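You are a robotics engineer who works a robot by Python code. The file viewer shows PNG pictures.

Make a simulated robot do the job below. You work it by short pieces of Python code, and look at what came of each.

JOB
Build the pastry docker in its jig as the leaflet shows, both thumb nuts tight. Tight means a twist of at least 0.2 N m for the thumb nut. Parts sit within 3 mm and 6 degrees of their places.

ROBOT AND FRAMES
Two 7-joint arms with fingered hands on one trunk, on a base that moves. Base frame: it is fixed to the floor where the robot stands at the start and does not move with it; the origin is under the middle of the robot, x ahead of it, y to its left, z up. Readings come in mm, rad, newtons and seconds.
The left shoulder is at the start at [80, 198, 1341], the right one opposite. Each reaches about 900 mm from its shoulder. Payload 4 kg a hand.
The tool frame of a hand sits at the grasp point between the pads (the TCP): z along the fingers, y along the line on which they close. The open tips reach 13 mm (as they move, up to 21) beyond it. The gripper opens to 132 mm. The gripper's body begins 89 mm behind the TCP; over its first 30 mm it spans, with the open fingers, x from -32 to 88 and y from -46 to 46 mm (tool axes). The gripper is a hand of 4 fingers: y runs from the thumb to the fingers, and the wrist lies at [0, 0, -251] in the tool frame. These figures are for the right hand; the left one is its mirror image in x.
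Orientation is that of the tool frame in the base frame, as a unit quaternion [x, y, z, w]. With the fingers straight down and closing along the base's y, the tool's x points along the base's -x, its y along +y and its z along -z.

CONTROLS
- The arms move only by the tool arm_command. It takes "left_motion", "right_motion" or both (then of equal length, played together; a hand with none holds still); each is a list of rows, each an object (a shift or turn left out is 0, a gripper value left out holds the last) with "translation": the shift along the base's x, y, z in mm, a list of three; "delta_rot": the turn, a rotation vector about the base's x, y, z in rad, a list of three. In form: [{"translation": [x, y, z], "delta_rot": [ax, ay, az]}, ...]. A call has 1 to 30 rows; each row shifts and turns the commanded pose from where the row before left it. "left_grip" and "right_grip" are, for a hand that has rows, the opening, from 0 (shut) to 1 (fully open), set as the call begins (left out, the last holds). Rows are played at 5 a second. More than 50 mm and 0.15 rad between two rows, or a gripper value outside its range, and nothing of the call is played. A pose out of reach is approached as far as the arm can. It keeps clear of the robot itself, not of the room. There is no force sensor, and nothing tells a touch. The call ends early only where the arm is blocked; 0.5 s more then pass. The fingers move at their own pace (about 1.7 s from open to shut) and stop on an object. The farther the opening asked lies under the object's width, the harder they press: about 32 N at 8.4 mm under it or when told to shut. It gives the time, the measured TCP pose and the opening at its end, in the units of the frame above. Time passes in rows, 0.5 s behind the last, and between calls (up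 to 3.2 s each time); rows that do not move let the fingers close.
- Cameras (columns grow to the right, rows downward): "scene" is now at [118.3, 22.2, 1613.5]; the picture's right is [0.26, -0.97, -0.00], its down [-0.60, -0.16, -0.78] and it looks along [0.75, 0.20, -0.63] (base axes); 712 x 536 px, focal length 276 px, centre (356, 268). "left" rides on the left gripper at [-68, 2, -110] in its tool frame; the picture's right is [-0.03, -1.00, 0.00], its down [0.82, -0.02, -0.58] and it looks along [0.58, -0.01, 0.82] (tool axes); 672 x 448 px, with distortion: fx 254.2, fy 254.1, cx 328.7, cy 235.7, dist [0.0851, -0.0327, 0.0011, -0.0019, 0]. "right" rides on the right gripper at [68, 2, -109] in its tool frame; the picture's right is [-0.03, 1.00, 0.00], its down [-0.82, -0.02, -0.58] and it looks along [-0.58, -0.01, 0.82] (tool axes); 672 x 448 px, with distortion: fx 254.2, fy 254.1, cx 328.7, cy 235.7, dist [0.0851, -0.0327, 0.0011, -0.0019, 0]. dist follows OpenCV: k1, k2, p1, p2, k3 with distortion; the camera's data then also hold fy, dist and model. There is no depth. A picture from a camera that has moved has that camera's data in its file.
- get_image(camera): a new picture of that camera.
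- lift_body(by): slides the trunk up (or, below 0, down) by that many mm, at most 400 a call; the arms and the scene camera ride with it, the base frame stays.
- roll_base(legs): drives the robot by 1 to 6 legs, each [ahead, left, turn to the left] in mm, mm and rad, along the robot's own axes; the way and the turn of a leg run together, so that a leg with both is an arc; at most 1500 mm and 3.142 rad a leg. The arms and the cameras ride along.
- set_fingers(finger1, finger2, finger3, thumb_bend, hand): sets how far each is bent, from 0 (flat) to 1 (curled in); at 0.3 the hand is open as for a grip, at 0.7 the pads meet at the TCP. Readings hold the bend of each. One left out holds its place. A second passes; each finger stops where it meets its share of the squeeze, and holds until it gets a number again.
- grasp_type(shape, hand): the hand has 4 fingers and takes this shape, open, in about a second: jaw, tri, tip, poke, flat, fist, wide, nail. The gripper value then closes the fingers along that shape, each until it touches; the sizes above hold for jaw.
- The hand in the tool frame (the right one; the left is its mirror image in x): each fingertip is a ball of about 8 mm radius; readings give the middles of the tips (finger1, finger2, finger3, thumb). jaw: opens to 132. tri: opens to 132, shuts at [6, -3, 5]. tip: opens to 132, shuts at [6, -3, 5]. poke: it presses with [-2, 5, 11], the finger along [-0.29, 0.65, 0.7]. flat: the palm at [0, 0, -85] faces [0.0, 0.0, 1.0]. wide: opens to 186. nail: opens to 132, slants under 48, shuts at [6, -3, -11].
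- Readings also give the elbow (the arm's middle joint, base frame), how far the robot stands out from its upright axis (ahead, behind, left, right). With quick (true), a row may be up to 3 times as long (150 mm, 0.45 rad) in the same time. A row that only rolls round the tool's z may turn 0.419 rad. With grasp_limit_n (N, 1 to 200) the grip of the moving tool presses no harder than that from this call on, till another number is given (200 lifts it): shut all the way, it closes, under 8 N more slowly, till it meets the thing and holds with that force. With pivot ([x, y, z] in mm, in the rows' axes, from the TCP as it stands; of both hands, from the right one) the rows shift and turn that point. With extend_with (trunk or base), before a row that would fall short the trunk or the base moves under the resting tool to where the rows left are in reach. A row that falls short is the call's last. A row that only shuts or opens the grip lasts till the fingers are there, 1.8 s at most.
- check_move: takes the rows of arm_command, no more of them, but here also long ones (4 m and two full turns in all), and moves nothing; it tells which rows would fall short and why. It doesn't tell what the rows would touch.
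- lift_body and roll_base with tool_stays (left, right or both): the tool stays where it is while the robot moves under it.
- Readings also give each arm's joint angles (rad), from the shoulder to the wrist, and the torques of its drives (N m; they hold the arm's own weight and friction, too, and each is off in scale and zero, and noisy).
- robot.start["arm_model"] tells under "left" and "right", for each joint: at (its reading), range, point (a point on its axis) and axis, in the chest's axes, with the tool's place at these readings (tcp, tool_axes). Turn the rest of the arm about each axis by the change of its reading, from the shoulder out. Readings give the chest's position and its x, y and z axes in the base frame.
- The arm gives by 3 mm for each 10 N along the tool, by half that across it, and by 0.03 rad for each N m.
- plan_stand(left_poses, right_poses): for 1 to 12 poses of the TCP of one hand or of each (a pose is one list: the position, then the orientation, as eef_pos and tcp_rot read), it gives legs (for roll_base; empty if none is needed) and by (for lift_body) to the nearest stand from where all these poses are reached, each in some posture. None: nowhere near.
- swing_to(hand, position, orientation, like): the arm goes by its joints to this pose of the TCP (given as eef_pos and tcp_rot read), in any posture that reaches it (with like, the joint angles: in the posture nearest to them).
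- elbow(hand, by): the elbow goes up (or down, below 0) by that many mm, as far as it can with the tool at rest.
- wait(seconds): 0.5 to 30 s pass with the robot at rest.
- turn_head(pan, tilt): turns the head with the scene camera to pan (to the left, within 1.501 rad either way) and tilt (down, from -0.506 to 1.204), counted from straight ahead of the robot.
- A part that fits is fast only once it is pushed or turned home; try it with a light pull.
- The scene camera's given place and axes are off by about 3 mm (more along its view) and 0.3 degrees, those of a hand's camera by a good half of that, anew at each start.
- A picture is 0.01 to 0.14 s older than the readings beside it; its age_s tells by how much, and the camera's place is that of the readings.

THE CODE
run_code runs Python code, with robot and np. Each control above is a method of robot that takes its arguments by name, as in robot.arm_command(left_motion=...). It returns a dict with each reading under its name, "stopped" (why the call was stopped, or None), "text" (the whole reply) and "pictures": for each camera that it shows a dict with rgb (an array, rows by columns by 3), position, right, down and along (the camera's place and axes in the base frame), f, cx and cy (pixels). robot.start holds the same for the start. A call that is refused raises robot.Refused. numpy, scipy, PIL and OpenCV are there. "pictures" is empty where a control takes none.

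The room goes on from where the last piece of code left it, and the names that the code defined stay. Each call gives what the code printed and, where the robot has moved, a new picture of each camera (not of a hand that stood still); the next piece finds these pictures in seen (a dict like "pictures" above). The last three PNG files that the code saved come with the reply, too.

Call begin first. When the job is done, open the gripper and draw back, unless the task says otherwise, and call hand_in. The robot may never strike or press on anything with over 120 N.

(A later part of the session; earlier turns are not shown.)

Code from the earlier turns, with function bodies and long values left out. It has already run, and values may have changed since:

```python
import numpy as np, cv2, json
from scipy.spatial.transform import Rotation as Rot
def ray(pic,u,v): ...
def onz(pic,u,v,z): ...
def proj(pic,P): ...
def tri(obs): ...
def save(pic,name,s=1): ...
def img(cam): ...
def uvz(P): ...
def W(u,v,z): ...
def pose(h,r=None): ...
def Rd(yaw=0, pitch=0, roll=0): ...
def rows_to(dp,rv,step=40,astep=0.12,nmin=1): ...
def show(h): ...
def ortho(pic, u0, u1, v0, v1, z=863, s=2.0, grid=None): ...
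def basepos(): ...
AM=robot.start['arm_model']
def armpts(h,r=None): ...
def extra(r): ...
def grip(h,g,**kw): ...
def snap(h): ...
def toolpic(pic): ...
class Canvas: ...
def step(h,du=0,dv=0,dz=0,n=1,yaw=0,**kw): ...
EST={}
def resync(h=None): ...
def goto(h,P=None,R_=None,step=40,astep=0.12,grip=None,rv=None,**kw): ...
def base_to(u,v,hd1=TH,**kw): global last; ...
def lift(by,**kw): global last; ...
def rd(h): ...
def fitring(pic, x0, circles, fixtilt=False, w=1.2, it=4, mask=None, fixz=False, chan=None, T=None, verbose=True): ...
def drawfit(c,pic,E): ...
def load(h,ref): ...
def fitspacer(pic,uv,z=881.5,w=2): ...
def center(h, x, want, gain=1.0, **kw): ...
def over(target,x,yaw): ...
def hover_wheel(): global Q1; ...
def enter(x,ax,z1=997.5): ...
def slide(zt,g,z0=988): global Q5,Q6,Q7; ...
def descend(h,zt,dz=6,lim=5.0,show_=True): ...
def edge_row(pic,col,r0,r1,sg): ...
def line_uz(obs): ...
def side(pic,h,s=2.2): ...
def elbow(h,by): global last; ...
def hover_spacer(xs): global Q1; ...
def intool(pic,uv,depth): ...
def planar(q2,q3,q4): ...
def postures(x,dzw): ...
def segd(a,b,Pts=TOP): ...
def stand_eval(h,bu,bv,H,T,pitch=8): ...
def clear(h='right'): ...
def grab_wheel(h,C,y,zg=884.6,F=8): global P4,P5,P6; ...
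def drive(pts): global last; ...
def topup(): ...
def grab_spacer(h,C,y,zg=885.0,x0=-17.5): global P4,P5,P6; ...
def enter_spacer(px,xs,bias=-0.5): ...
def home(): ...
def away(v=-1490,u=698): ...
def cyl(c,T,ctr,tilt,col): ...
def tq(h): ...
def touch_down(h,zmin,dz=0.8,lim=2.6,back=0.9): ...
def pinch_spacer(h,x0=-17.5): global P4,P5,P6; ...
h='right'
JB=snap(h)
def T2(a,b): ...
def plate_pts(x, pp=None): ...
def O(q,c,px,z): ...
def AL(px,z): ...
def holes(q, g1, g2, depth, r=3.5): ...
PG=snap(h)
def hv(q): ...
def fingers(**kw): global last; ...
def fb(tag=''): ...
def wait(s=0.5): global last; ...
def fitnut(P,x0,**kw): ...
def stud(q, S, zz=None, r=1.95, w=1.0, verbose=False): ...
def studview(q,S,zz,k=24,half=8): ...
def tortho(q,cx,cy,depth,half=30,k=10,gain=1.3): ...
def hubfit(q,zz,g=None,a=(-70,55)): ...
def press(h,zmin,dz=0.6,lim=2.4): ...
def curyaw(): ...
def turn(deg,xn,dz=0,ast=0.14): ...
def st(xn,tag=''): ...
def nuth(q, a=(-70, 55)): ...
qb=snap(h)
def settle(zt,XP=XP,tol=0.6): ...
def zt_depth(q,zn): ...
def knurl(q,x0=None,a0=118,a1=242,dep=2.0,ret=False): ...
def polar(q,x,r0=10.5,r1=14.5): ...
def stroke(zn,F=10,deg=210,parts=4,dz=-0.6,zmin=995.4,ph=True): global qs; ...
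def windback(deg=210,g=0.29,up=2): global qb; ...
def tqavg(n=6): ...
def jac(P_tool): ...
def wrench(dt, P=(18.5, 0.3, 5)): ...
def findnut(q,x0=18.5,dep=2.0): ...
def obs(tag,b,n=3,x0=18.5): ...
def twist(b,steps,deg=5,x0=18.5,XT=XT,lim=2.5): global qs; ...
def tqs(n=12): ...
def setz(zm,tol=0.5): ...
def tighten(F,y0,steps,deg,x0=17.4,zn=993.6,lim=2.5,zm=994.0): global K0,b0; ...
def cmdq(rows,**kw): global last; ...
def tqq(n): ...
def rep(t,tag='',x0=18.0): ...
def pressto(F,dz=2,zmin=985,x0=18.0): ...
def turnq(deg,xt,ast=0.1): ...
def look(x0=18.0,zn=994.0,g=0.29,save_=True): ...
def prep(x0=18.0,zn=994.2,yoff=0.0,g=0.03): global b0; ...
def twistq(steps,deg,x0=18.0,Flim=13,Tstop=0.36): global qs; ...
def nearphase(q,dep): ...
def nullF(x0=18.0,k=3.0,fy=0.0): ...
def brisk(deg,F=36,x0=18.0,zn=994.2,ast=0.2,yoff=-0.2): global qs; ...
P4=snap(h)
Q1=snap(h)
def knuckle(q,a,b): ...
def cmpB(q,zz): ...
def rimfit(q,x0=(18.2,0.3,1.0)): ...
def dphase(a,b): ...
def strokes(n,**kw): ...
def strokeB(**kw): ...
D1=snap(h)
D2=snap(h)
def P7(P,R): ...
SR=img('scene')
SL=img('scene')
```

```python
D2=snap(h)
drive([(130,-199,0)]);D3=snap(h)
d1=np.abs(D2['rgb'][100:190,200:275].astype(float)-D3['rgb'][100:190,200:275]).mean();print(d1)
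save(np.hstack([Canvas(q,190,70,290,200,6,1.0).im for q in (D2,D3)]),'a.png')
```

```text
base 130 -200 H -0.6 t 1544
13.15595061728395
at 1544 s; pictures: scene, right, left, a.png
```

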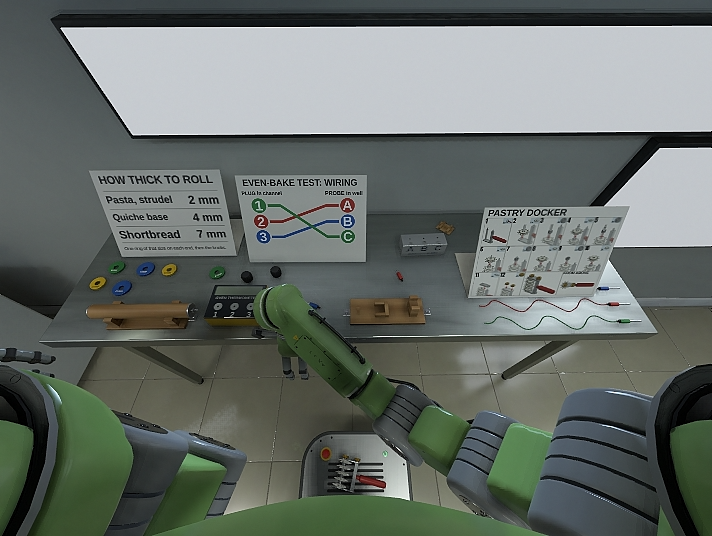

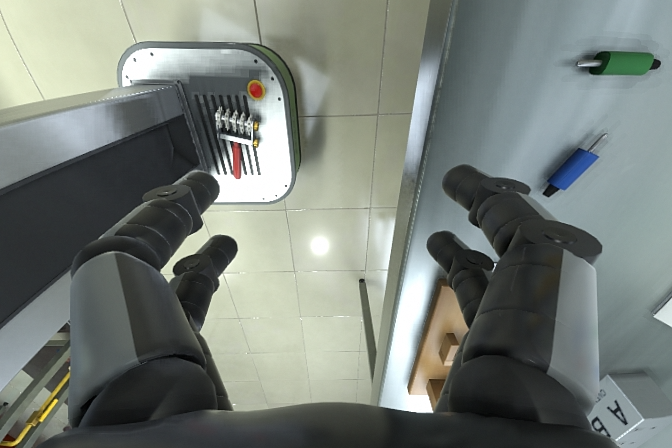

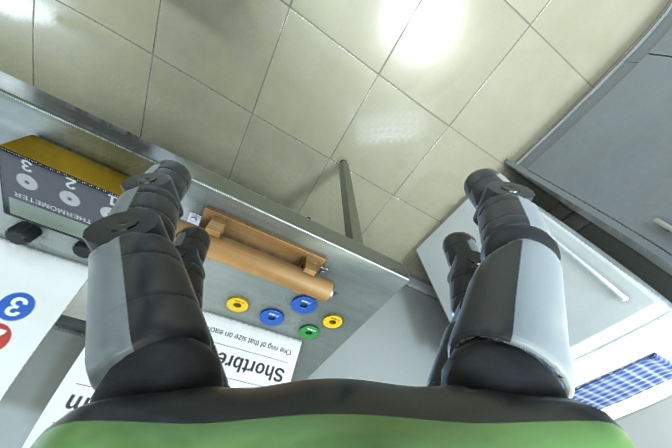

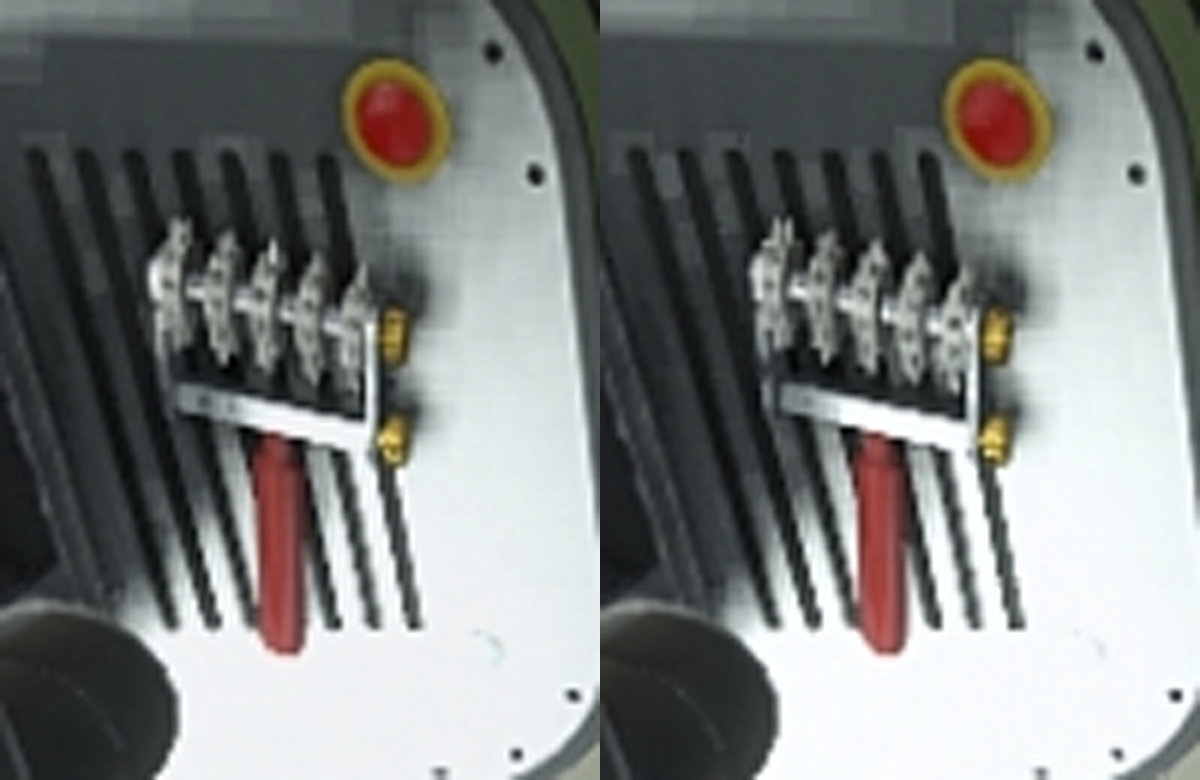

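```python
drive([(-100,-200,0)]);bu,bv,bh=basepos();print(armpts('left').round(0)[[3,5,7]])
goto(h,(bu+380,bv-100,930),Rd(0),step=30,grip=0.35);goto(h,(bu+380,bv-100,820),Rd(79),step=30);show(h)
def chk(P,R,step=40):
    p0,r0=EST[h];rows=rows_to(W(*P)-p0,(R*r0.inv()).as_rotvec(),step,0.12)
    return robot.check_move(right_motion=rows[:30])['text']
for zz in (780,740,700,660):
    print(zz,chk((bu+50,bv-41,zz),Rd(79))[:500])
```

```text
base -94 -202 H -0.5 t 1547
[[  32.  155. 1317.]
 [ 119.  432. 1416.]
 [ 120.  432. 1164.]]
right uvz [ 284.9 -302.1  823.4] yaw 79.0 zax [-0.002 -0.001 -1.   ] grip 46.2 q [-0.309, -0.332, 0.504, 1.382, 2.541, 1.887, -0.113] chest [ -94. -197. 1434.]
780 every row is in reach
right fingertips at the last pose, as now bent (base frame): [[77.0, -256.0, 776.0], [63.0, -223.0, 777.0], [120.0, -198.0, 776.0], [134.0, -231.0, 776.0]]
740 every row is in reach
right fingertips at the last pose, as now bent (base frame): [[77.0, -256.0, 736.0], [63.0, -223.0, 736.0], [120.0, -198.0, 736.0], [134.0, -231.0, 736.0]]
700 every row is in reach
right fingertips at the last pose, as now bent (base frame): [[77.0, -256.0, 696.0], [63.0, -223.0, 696.0], [120.0, -198.0, 696.0], [134.0, -231.0, 696.0]]
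660 every row is in reach
right fingertips at the last pose, as now bent (base frame): [[77.0, -256.0, 656.0], [63.0, -223.0, 656.0], [120.0, -198.0, 656.0], [134.0, -232.0, 656.0]]
at 1554 s; pictures: scene, right, left
```

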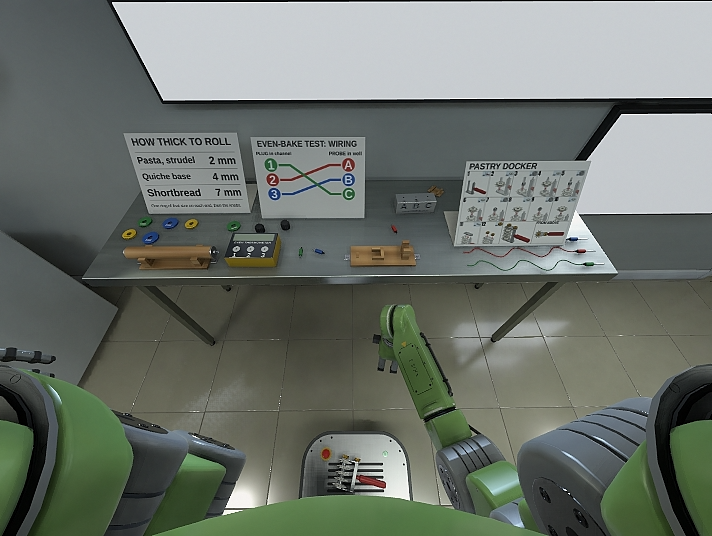

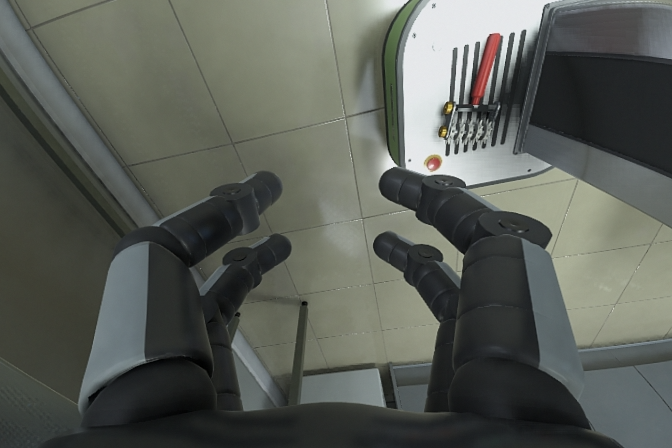

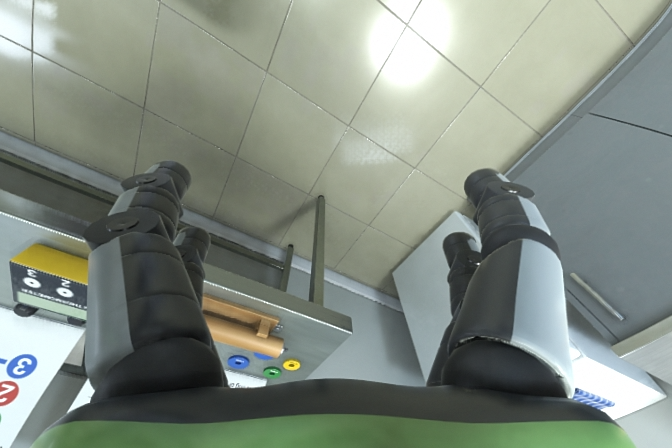

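```python
goto(h,(bu+120,bv-60,740),Rd(79),step=25);show(h)
lift(-330);resync(h);show(h);E1=snap(h)
goto(h,(bu+60,bv-30,375),Rd(79),step=15);show(h);E2=snap(h)
save(np.hstack([ortho(q,bu-50,bu+170,bv-160,bv+120,270,3,50) for q in (E1,E2)]),'a.png');print(bu,bv)
```

```text
right uvz [  23.5 -260.4  741. ] yaw 79.0 zax [ 0. -0. -1.] grip 46.2 q [-1.288, -0.663, 0.272, 1.611, 2.728, 1.443, 1.054] chest [ -95. -198. 1433.]
right uvz [  23.3 -261.   412.2] yaw 79.0 zax [-0.002 -0.001 -1.   ] grip 46.2 q [-1.285, -0.651, 0.258, 1.609, 2.731, 1.436, 1.052] chest [ -95. -197. 1106.]
right uvz [ -32.6 -233.1  376.4] yaw 79.0 zax [-0.002 -0.001 -1.   ] grip 46.2 q [-1.679, -0.506, 0.192, 1.454, 2.763, 1.34, 1.482] chest [ -95. -197. 1106.]
-94.43161391415671 -202.18021736452764
at 1565 s; pictures: scene, right, left, a.png
```

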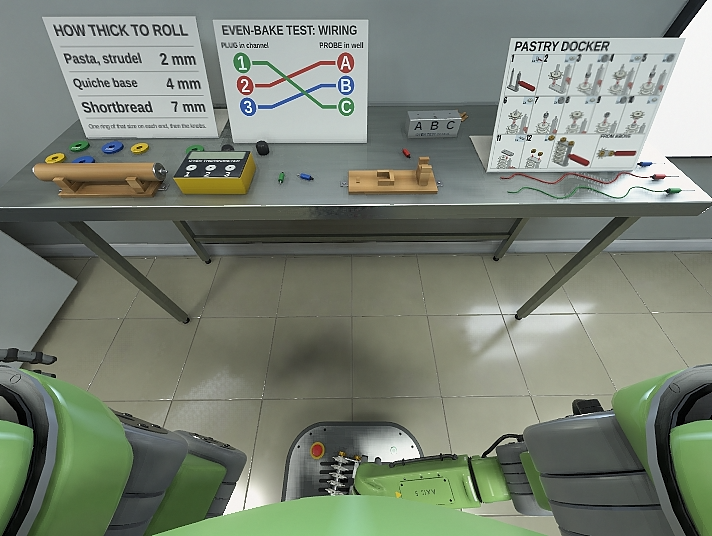

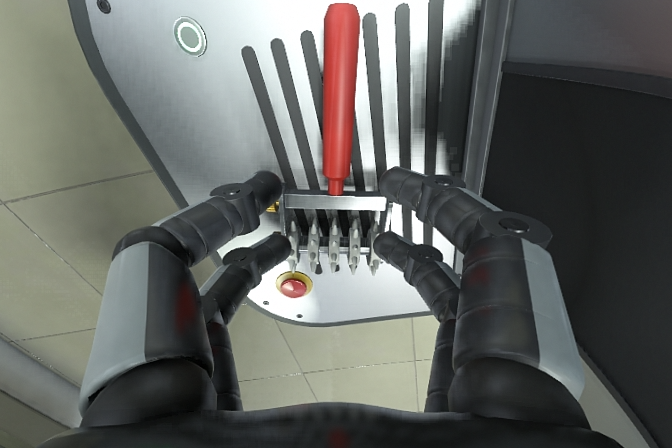

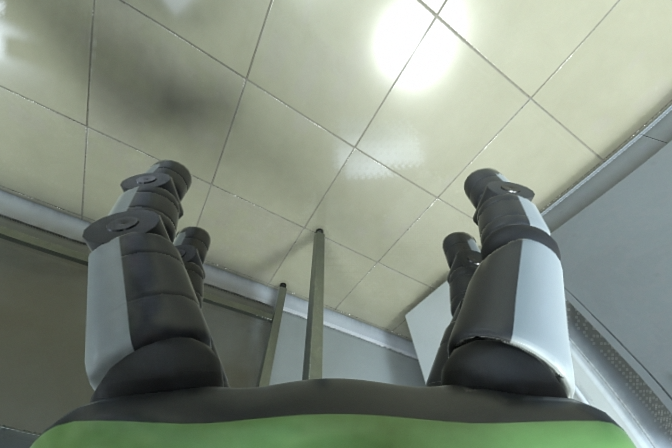

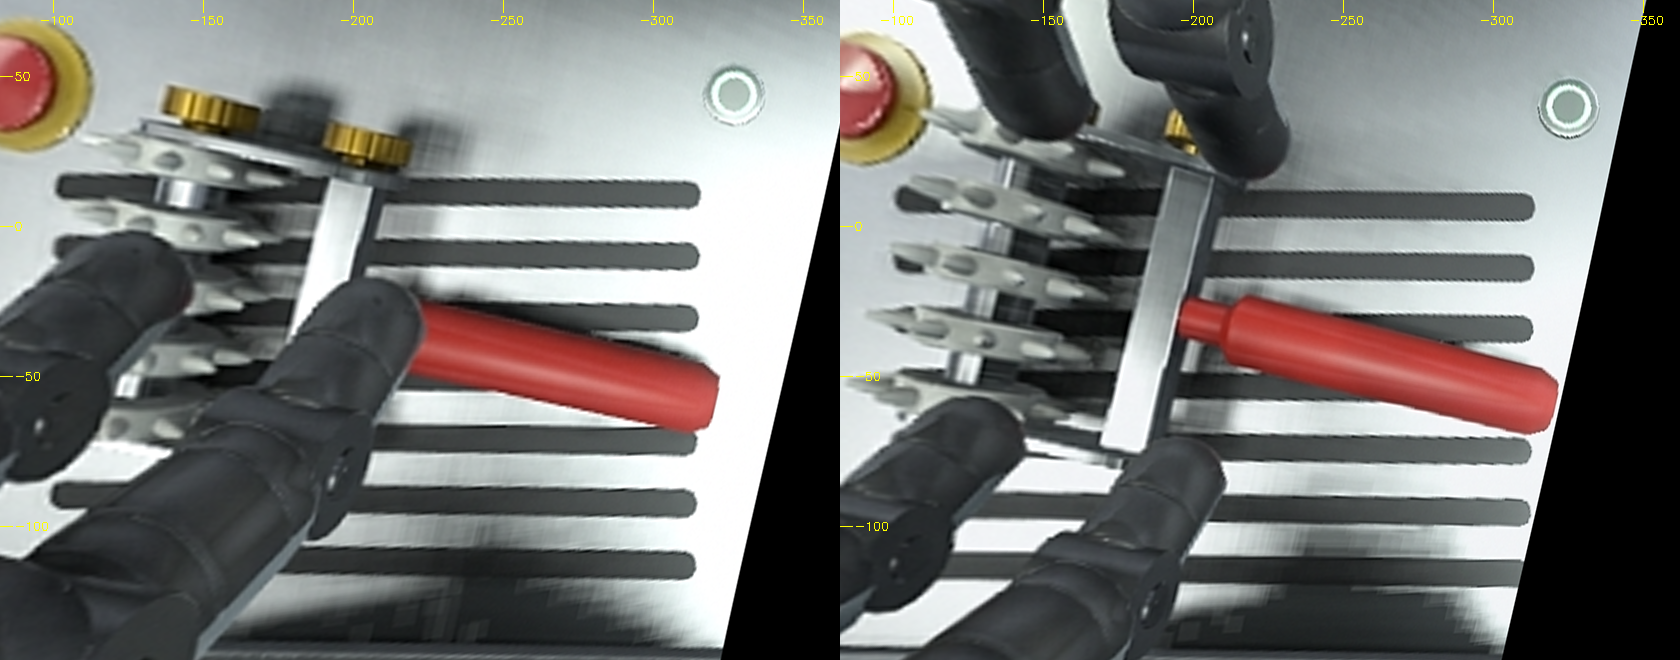

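```python
def opx(q,X,Y,off):
    Pw=W(bu+170-Y/3,bv+120-(X-off)/3,270);return proj(q,Pw[None]).ravel()
def T3(a,b):
    X,r=tri([(E1,*opx(E1,*a,0)),(E2,*opx(E2,*b,840))]);return uvz(X).round(1),r
print('button',T3((734,95),(1568,108)))
print('slot end',T3((699,195),(1534,208)),T3((695,565),(1530,573)))
print('handle end',T3((716,403),(1555,404)))
print('post top corner',T3((329,179),(1170,168)),T3((374,185),(1214,177)))
goto(h,(bu+50,bv-75,345),Rd(78.5),step=10);show(h);E3=snap(h)
Canvas(E3,240,20,430,330,3.5,1.0).save('a.png')
```

```text
button (array([  46.1, -326.7,  253.7]), [0.0, 0.0])
slot end (array([  10.5, -314.4,  252.9]), [0.1, 0.1]) (array([-120.3, -313. ,  254.7]), [0.0, 0.0])
handle end (array([ -59.2, -320.7,  268.2]), [0.1, 0.1])
post top corner (array([  15.6, -198.7,  282.7]), [0.1, 0.1]) (array([  13.8, -211.1,  279.2]), [0.2, 0.2])
right uvz [ -45.1 -278.6  346.2] yaw 78.6 zax [ 0.001  0.003 -1.   ] grip 46.2 q [-1.815, -0.524, 0.12, 1.405, 2.819, 1.173, 1.686] chest [ -95. -197. 1106.]
at 1566 s; pictures: scene, right, a.png
```

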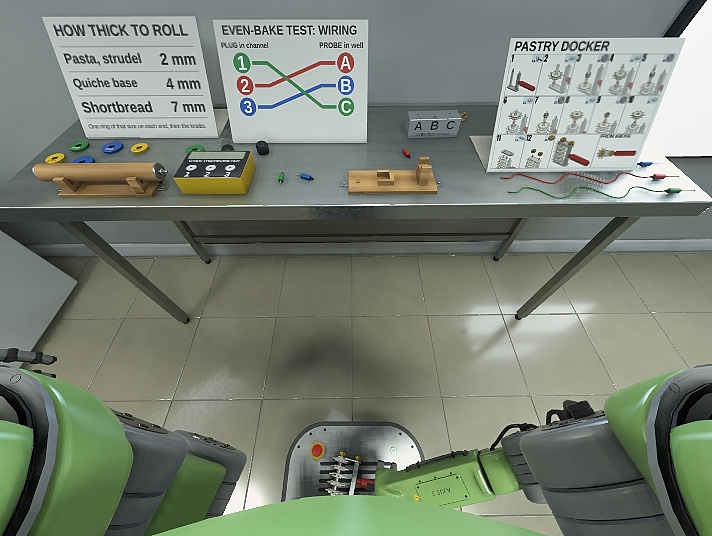

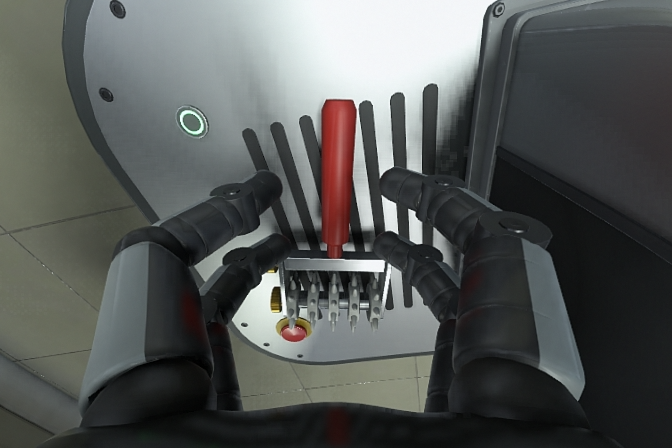

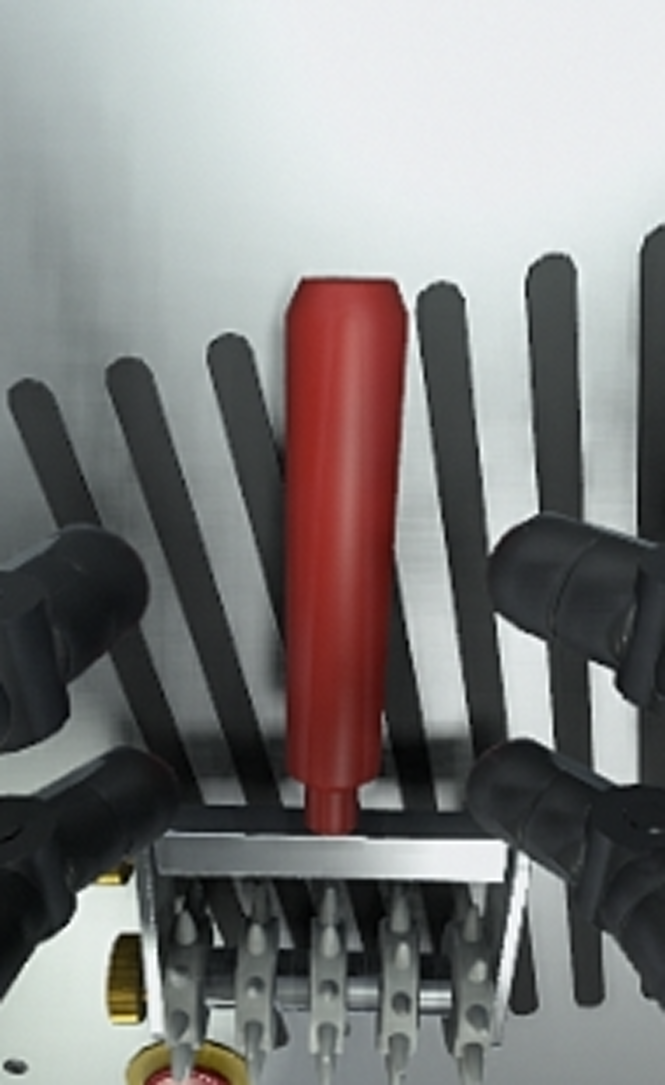

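```python
def atx(q,px,X):
    o,d=ray(toolpic(q),*px);return (o+d*(X-o[0])/d[0]).round(1)
print('knuckle2 plate grip',[atx(PG,(488,220),X) for X in (26,28)],'rim',[atx(PG,(521,228),X) for X in (26,28)])
print('knuckle2 open',[atx(P4,(505,224),X) for X in (26,28)])
cE=Canvas(E3,240,20,430,330,3.5)
def pE(q,Pw): return proj(q,W(*Pw)[None]).ravel()
print('neck',uvz(tri([(E3,*cE.inv(331,833)),(E2,*opx(E2,1181,313,840))])[0]).round(1))
print('end',uvz(tri([(E3,*cE.inv(348,279)),(E2,*opx(E2,1555,404,840))])[0]).round(1))
for z_,px in ((275,(332,830)),(274,(334,770)),(265.5,(347,320))): print(uvz(onz(E3,*cE.inv(*px),z_)).round(1))
print('dia',np.linalg.norm(onz(E3,*cE.inv(287,330),266)-onz(E3,*cE.inv(408,330),266)),np.linalg.norm(onz(E3,*cE.inv(288,750),273)-onz(E3,*cE.inv(382,750),273)))
def Rg(yaw,tilt,slope):
    # tool x along the handle toward its end (sloping down), fingers leaning back toward the mast by tilt
    return Rd(yaw)*Rot.from_euler('y',-slope,degrees=True)*Rot.from_euler('x',-tilt,degrees=True)
for tl in (0,10,15,20):
    R=Rg(76.5,tl,5.3);M=np.array([uvz(c) for c in R.as_matrix().T])
    Pc=np.array([-39.4,-240.6,271.0])-4*M[2]
    print(tl,M.round(2).tolist(),Pc.round(1),robot.plan_stand(right_poses=[P7(Pc,R)])['text'].replace('\n',' '))
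```

```text
knuckle2 plate grip [array([ 26. ,  47.7, -42.5]), array([ 28. ,  45.5, -45.6])] rim [array([ 26. ,  54.4, -47.1]), array([ 28. ,  51.9, -50.1])]
knuckle2 open [array([ 26. ,  51.3, -44.9]), array([ 28. ,  48.9, -47.9])]
neck [ -30.  -201.   280.7]
end [ -59.5 -320.5  268.8]
[ -29.9 -197.1  275. ]
[ -34.4 -215.4  274. ]
[ -58.2 -313.4  265.5]
dia 23.255121594870655 23.491149862683702
0 [[-0.23, -0.97, -0.09], [-0.97, 0.23, 0.0], [0.02, 0.09, -1.0]] [ -39.5 -241.   275. ] legs: [] by: -100.0
10 [[-0.23, -0.97, -0.09], [-0.96, 0.21, 0.17], [-0.15, 0.13, -0.98]] [ -38.8 -241.1  274.9] legs: [[-300.0, 0.0, 0.0]] by: -200.0
15 [[-0.23, -0.97, -0.09], [-0.94, 0.2, 0.26], [-0.23, 0.15, -0.96]] [ -38.5 -241.2  274.8] legs: [[-300.0, 75.0, 0.0]] by: -200.0
20 [[-0.23, -0.97, -0.09], [-0.92, 0.19, 0.34], [-0.31, 0.16, -0.94]] [ -38.2 -241.3  274.7] legs: [[-225.0, 225.0, 0.0]] by: -200.0
at 1566 s; pictures: scene
```

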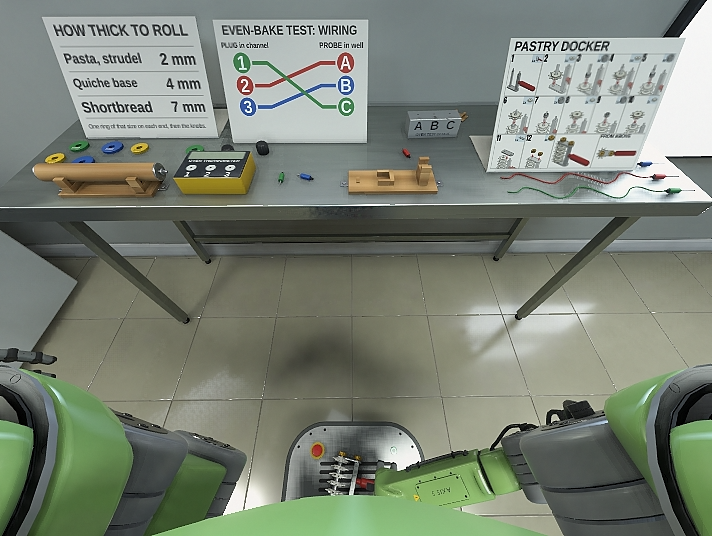

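```python
last=robot.lift_body(by=-110,tool_stays='right');print(extra(last),last['stopped']);resync(h);show(h)
for tl in (0,5,10,15,20):
    R=Rg(76.5,tl,5.3);M=np.array([uvz(c) for c in R.as_matrix().T])
    Pc=np.array([-39.4,-240.6,272.0])-4*M[2]
    print(tl,chk(Pc,R,step=10)[:420].replace('\n',' | '))
save(np.hstack([ortho(D1,570,700,-440,-190,z_,4,20) for z_ in (882.5,)]+[ortho(JB,570,700,-440,-190,935,4,20)]),'a.png')
save(ortho(Q1,570,700,-440,-190,932,5,20),'b.png')
```

```text
{} None
right uvz [ -46.2 -279.1  345.6] yaw 78.6 zax [-0.001  0.002 -1.   ] grip 46.2 q [-1.817, -0.733, 0.208, 1.838, 2.679, 1.562, 1.546] chest [ -95. -199.  999.]
0 every row is in reach | right fingertips at the last pose, as now bent (base frame): [[80.0, -249.0, 269.0], [67.0, -215.0, 273.0], [126.0, -193.0, 273.0], [138.0, -227.0, 269.0]]
5 every row is in reach | right fingertips at the last pose, as now bent (base frame): [[81.0, -249.0, 272.0], [68.0, -215.0, 275.0], [126.0, -193.0, 270.0], [138.0, -227.0, 267.0]]
10 right hand would fall short: row 5, 6, 7, 8 (row 5: joint 5 at its end (1 is at the shoulder); short by 4.0 mm and 0.017 rad; another posture of the arm reaches the last pose; with extend_with the robot looks for a place from which the rows are in reach) | right fingertips at the last pose, as now bent (base frame): [[81.0, -248.0, 275.0], [68.0, -215.0, 278.0], [125.0, -192.0, 267.0], [137.0, -226.0, 264.0]]
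15 right hand would fall short: row 4, 5, 6, 7, 8 (row 4: joint 5 at its end (1 is at the shoulder); short by 5.0 mm and 0.017 rad; no clear posture reaches the last pose from here; it does with the base -141.0 mm ahead and 141.0 to the left; it does with the tool turned by [0.087, -0.244, -0.017] rad about the base axes; with extend_with the robot looks for a place from which the rows are in reach) | right fingertips at 
20 right hand would fall short: row 4, 5, 6, 7, 8 (row 4: joint 5 at its end (1 is at the shoulder); short by 9.0 mm and 0.035 rad; no clear posture reaches the last pose from here; it does with the base -141.0 mm ahead and 141.0 to the left; it does with the tool turned by [0.087, -0.244, -0.017] rad about the base axes; with extend_with the robot looks for a place from which the rows are in reach) | right fingertips at
at 1569 s; pictures: scene, left, a.png, b.png
```

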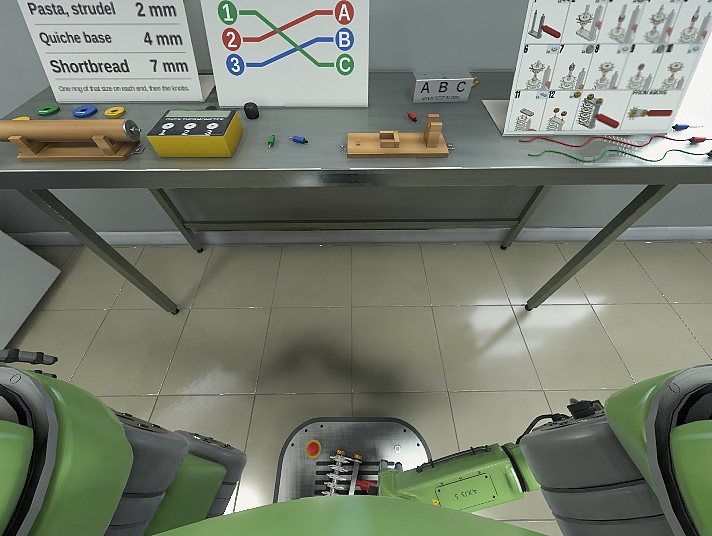

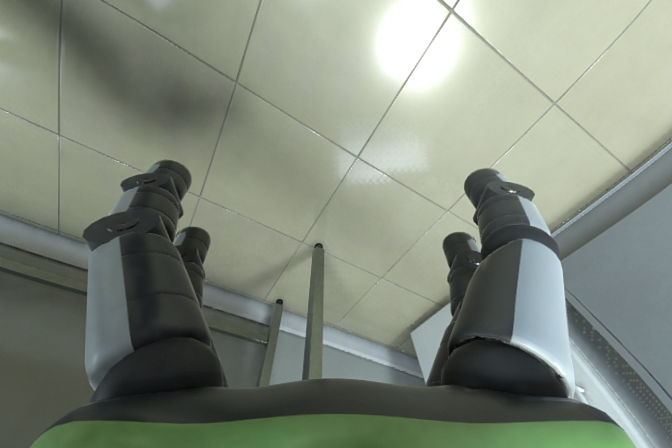

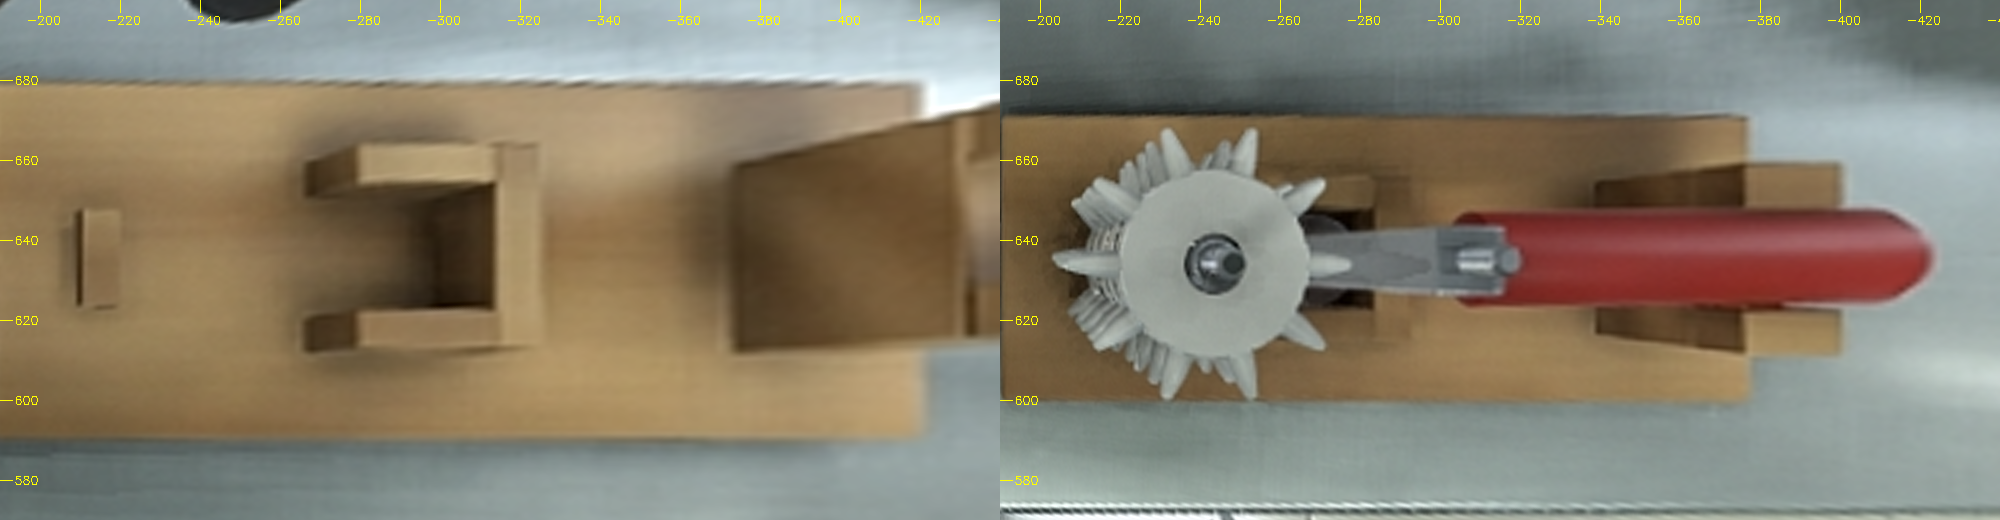

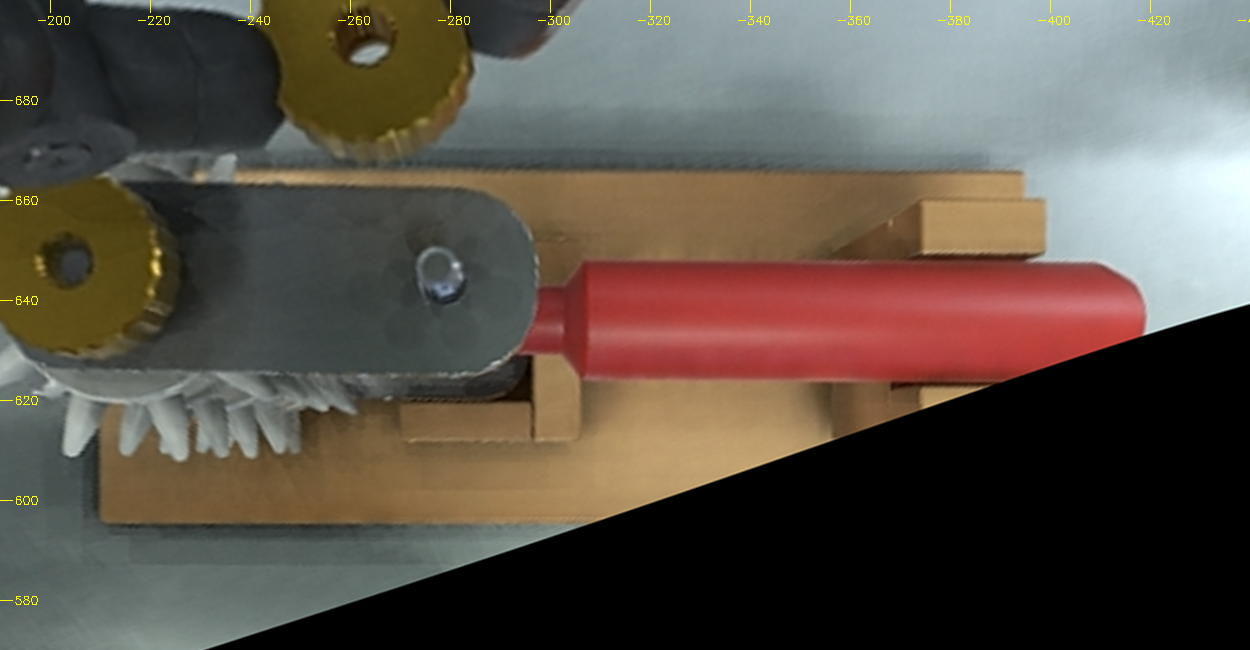

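```python
G=np.array([-41.5,-247.6])
goto(h,(G[0],G[1],320),Rd(76.3),step=10,grip=0.32);goto(h,(G[0],G[1],298),Rd(76.3),step=6);step(h,n=1);show(h)
E4=snap(h);dep=pose(h)[0][2]-270.5
o=tortho(E4,0,0,dep,70,6,1.1)
for yy in (-11.7,0,11.7): cv2.line(o,(int(420+yy*6),0),(int(420+yy*6),840),(0,255,255),1)
for xx in (18,-18,-48): cv2.line(o,(300,int(420-xx*6)),(540,int(420-xx*6)),(0,255,0),1)
save(o,'a.png')
```

```text
right uvz [ -40.2 -248.4  299.6] yaw 76.2 zax [-0.002 -0.001 -1.   ] grip 41.8 q [-1.737, -0.567, 0.154, 1.635, 2.724, 1.449, 1.548] chest [ -95. -199.  999.]
at 1572 s; pictures: scene, right, a.png
```

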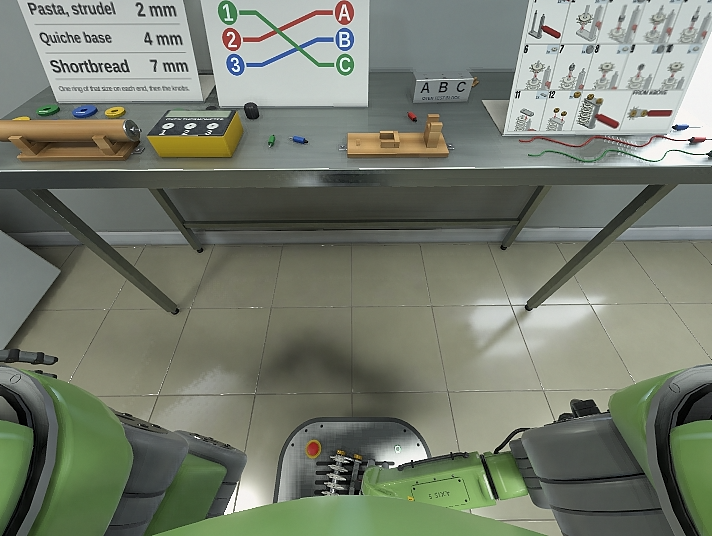

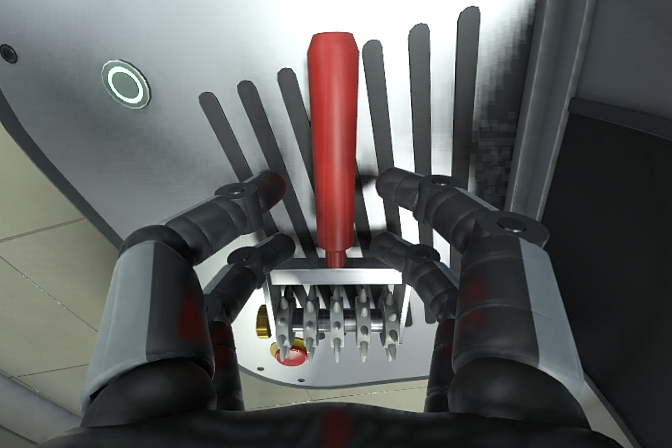

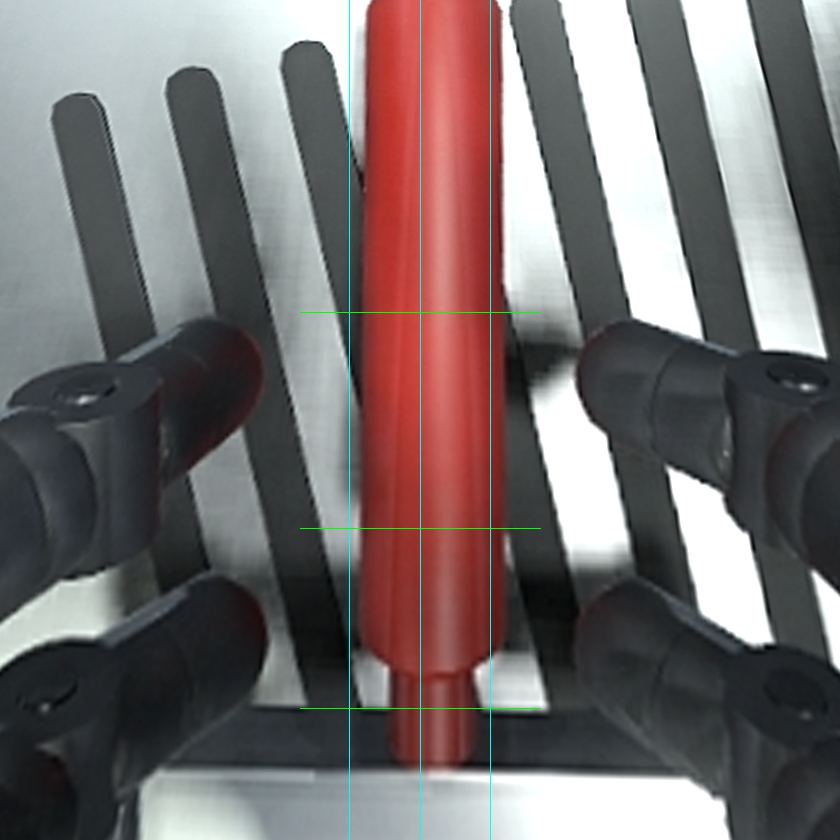

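```python
center(h,(-11,2.2),(0,0),K=0)
descend(h,280,5);descend(h,275.2,2.5);step(h,n=1,K=0)
b0=tqq(5);F0=snap(h)
grip(h,0.0,grasp_limit_n=14,K=0);step(h,n=3,K=0);fb();rd(h);F1=snap(h)
save(np.hstack([Canvas(q,250,110,420,330,4.5,1.1).im for q in (F0,F1)]),'a.png')
```

```text
meas [ -40.3 -238.   295. ] aim [ -40.5 -236.7  293.7] tq [-1.22, -0.16, 3.09, 10.5, -0.07, -0.11, -0.08] w 41.8 tips [28.9, 5.6, 28.2, 4.7, -28.3, 5.9, -29.4, 4.7]
meas [ -41.2 -235.9  288.9] aim [ -40.5 -236.7  288.7] tq [-2.46, -0.23, 3.03, 9.95, -0.12, -0.06, -0.01] w 41.8 tips [28.9, 5.6, 28.2, 4.7, -28.3, 5.9, -29.4, 4.7]
meas [ -41.  -237.3  285.3] aim [ -40.5 -236.7  283.7] tq [-1.04, -1.24, 3.28, 9.74, -0.1, -0.16, -0.1] w 41.8 tips [28.9, 5.6, 28.2, 4.7, -28.3, 5.9, -29.4, 4.7]
meas [ -39.  -237.2  279.8] aim [ -40.5 -236.7  280. ] tq [-1.24, -0.1, 3.41, 10.08, -0.05, -0.11, -0.06] w 41.8 tips [28.9, 5.6, 28.2, 4.7, -28.3, 5.9, -29.4, 4.7]
meas [ -40.1 -235.7  278.4] aim [ -40.5 -236.7  277.5] tq [-1.15, -0.47, 3.51, 9.78, -0.09, -0.04, -0.03] w 41.8 tips [28.9, 5.6, 28.2, 4.7, -28.3, 5.9, -29.4, 4.7]
meas [ -39.9 -237.3  276.2] aim [ -40.5 -236.7  275.2] tq [-0.57, -0.69, 3.21, 9.49, -0.07, -0.04, -0.04] w 41.8 tips [28.9, 5.6, 28.2, 4.7, -28.3, 5.9, -29.4, 4.7]
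 t 1580.3 bend [0.65, 0.64, 0.65, 0.64] tips [[17.0, 5.3], [16.5, 5.6], [-16.0, 5.4], [-15.6, 5.1]]
meas [ -39.1 -237.6  275.2] aim [ -40.5 -236.7  275.2] tq [-1.59, -0.16, 4.01, 10.61, 0.03, -0.19, -0.04] w 18.0 tips [17.0, 5.3, 16.5, 5.6, -16.0, 5.4, -15.6, 5.1]
at 1580 s; pictures: scene, right, a.png
```

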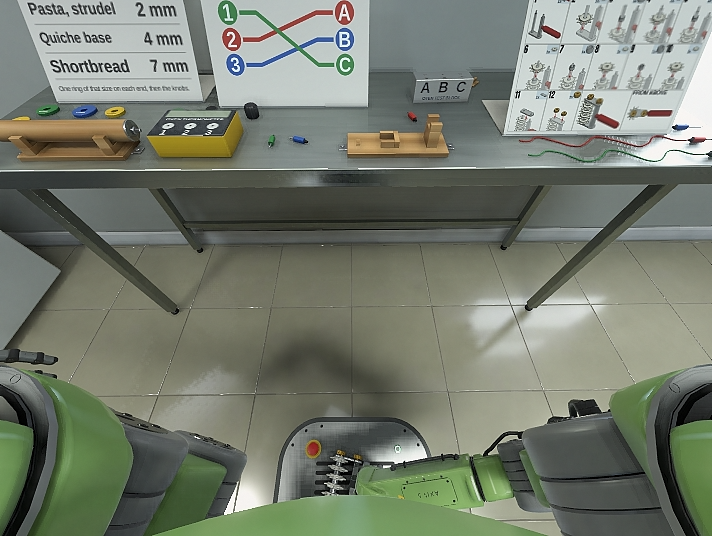

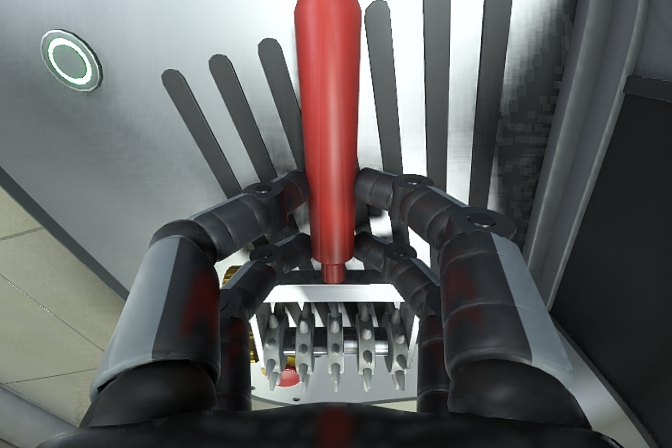

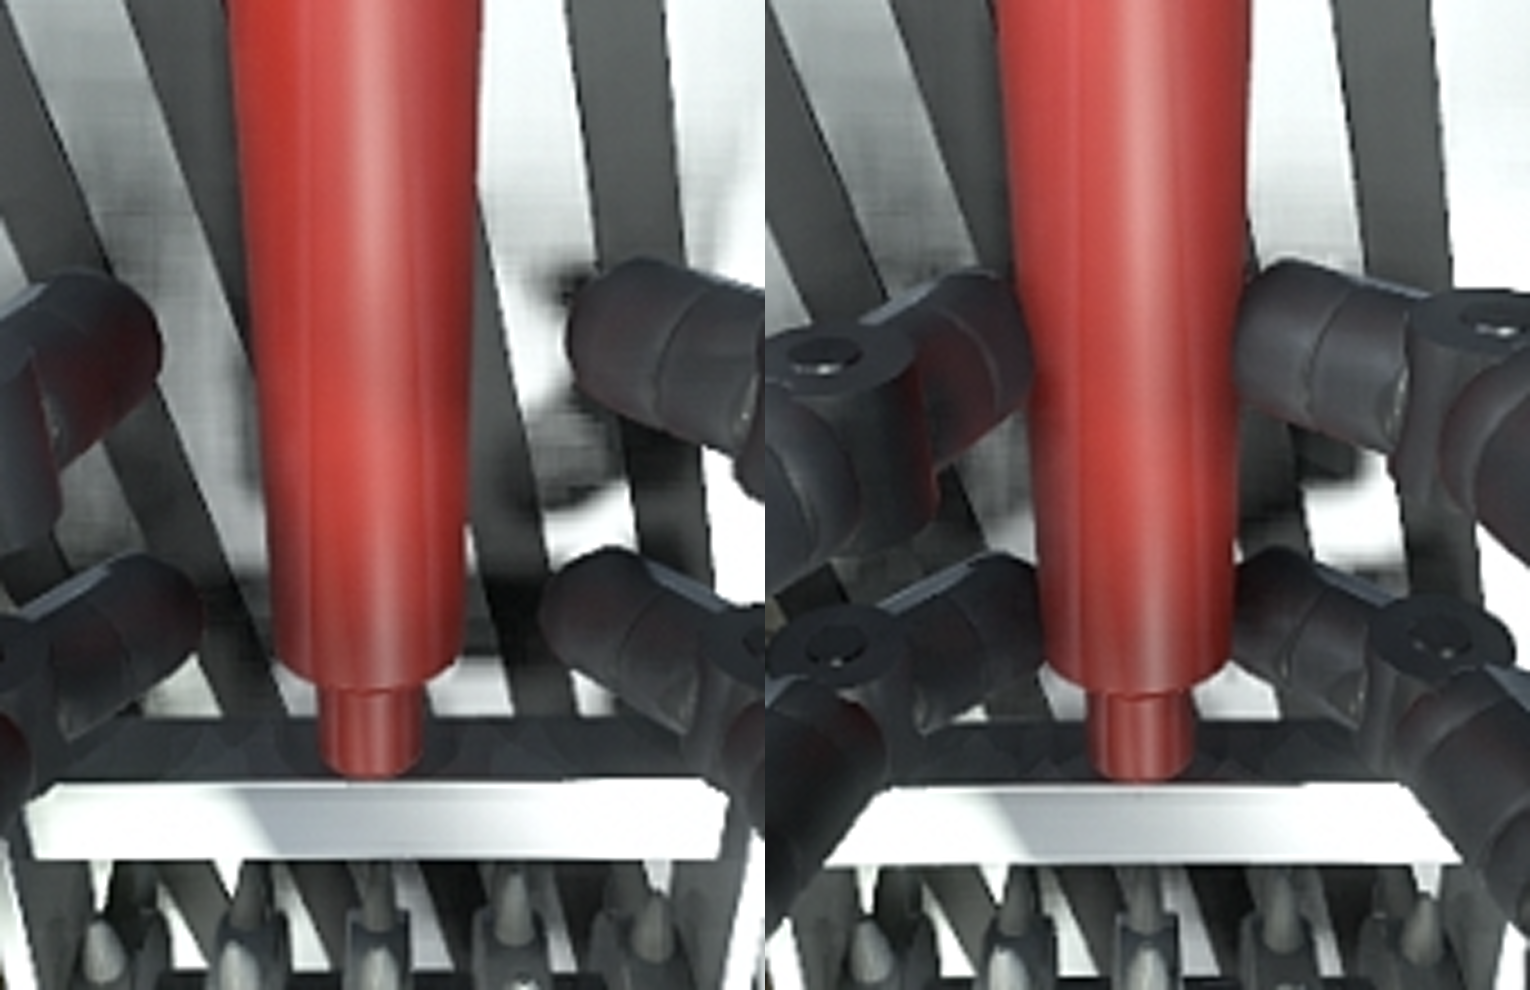

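```python
grip(h,0.0,grasp_limit_n=26,K=0);step(h,n=4,K=0);fb();F2=snap(h)
step(h,dz=12,n=4,K=0);fb();F3=snap(h);t=tqq(6);print('wrench',wrench(t-b0,(0,0,5)).round(2),(t-b0).round(2));wait(3);fb();F4=snap(h);rd(h)
save(np.hstack([Canvas(q,245,130,425,405,2.5,1.1).im for q in (F1,F2,F3,F4)]),'a.png')
```

```text
t 1582.5 bend [0.65, 0.65, 0.65, 0.65] tips [[17.0, 5.3], [16.5, 5.6], [-16.0, 5.4], [-15.6, 5.1]]
 t 1584.4 bend [0.65, 0.65, 0.65, 0.64] tips [[17.0, 5.3], [16.5, 5.6], [-16.0, 5.4], [-15.6, 5.1]]
wrench [-0.32 -0.7  -7.56 -0.01 -0.04  0.02] [-0.06  0.87  1.52  2.74 -0.17 -0.14  0.03]
 t 1589.1 bend [0.65, 0.65, 0.65, 0.64] tips [[17.0, 5.3], [16.5, 5.6], [-16.0, 5.4], [-15.6, 5.1]]
meas [ -40.5 -236.3  287.8] aim [ -40.5 -236.7  287.2] tq [-1.45, 0.41, 4.47, 12.75, -0.4, -0.19, -0.01] w 18.5 tips [17.0, 5.3, 16.5, 5.6, -16.0, 5.4, -15.6, 5.1]
at 1589 s; pictures: scene, right, a.png
```

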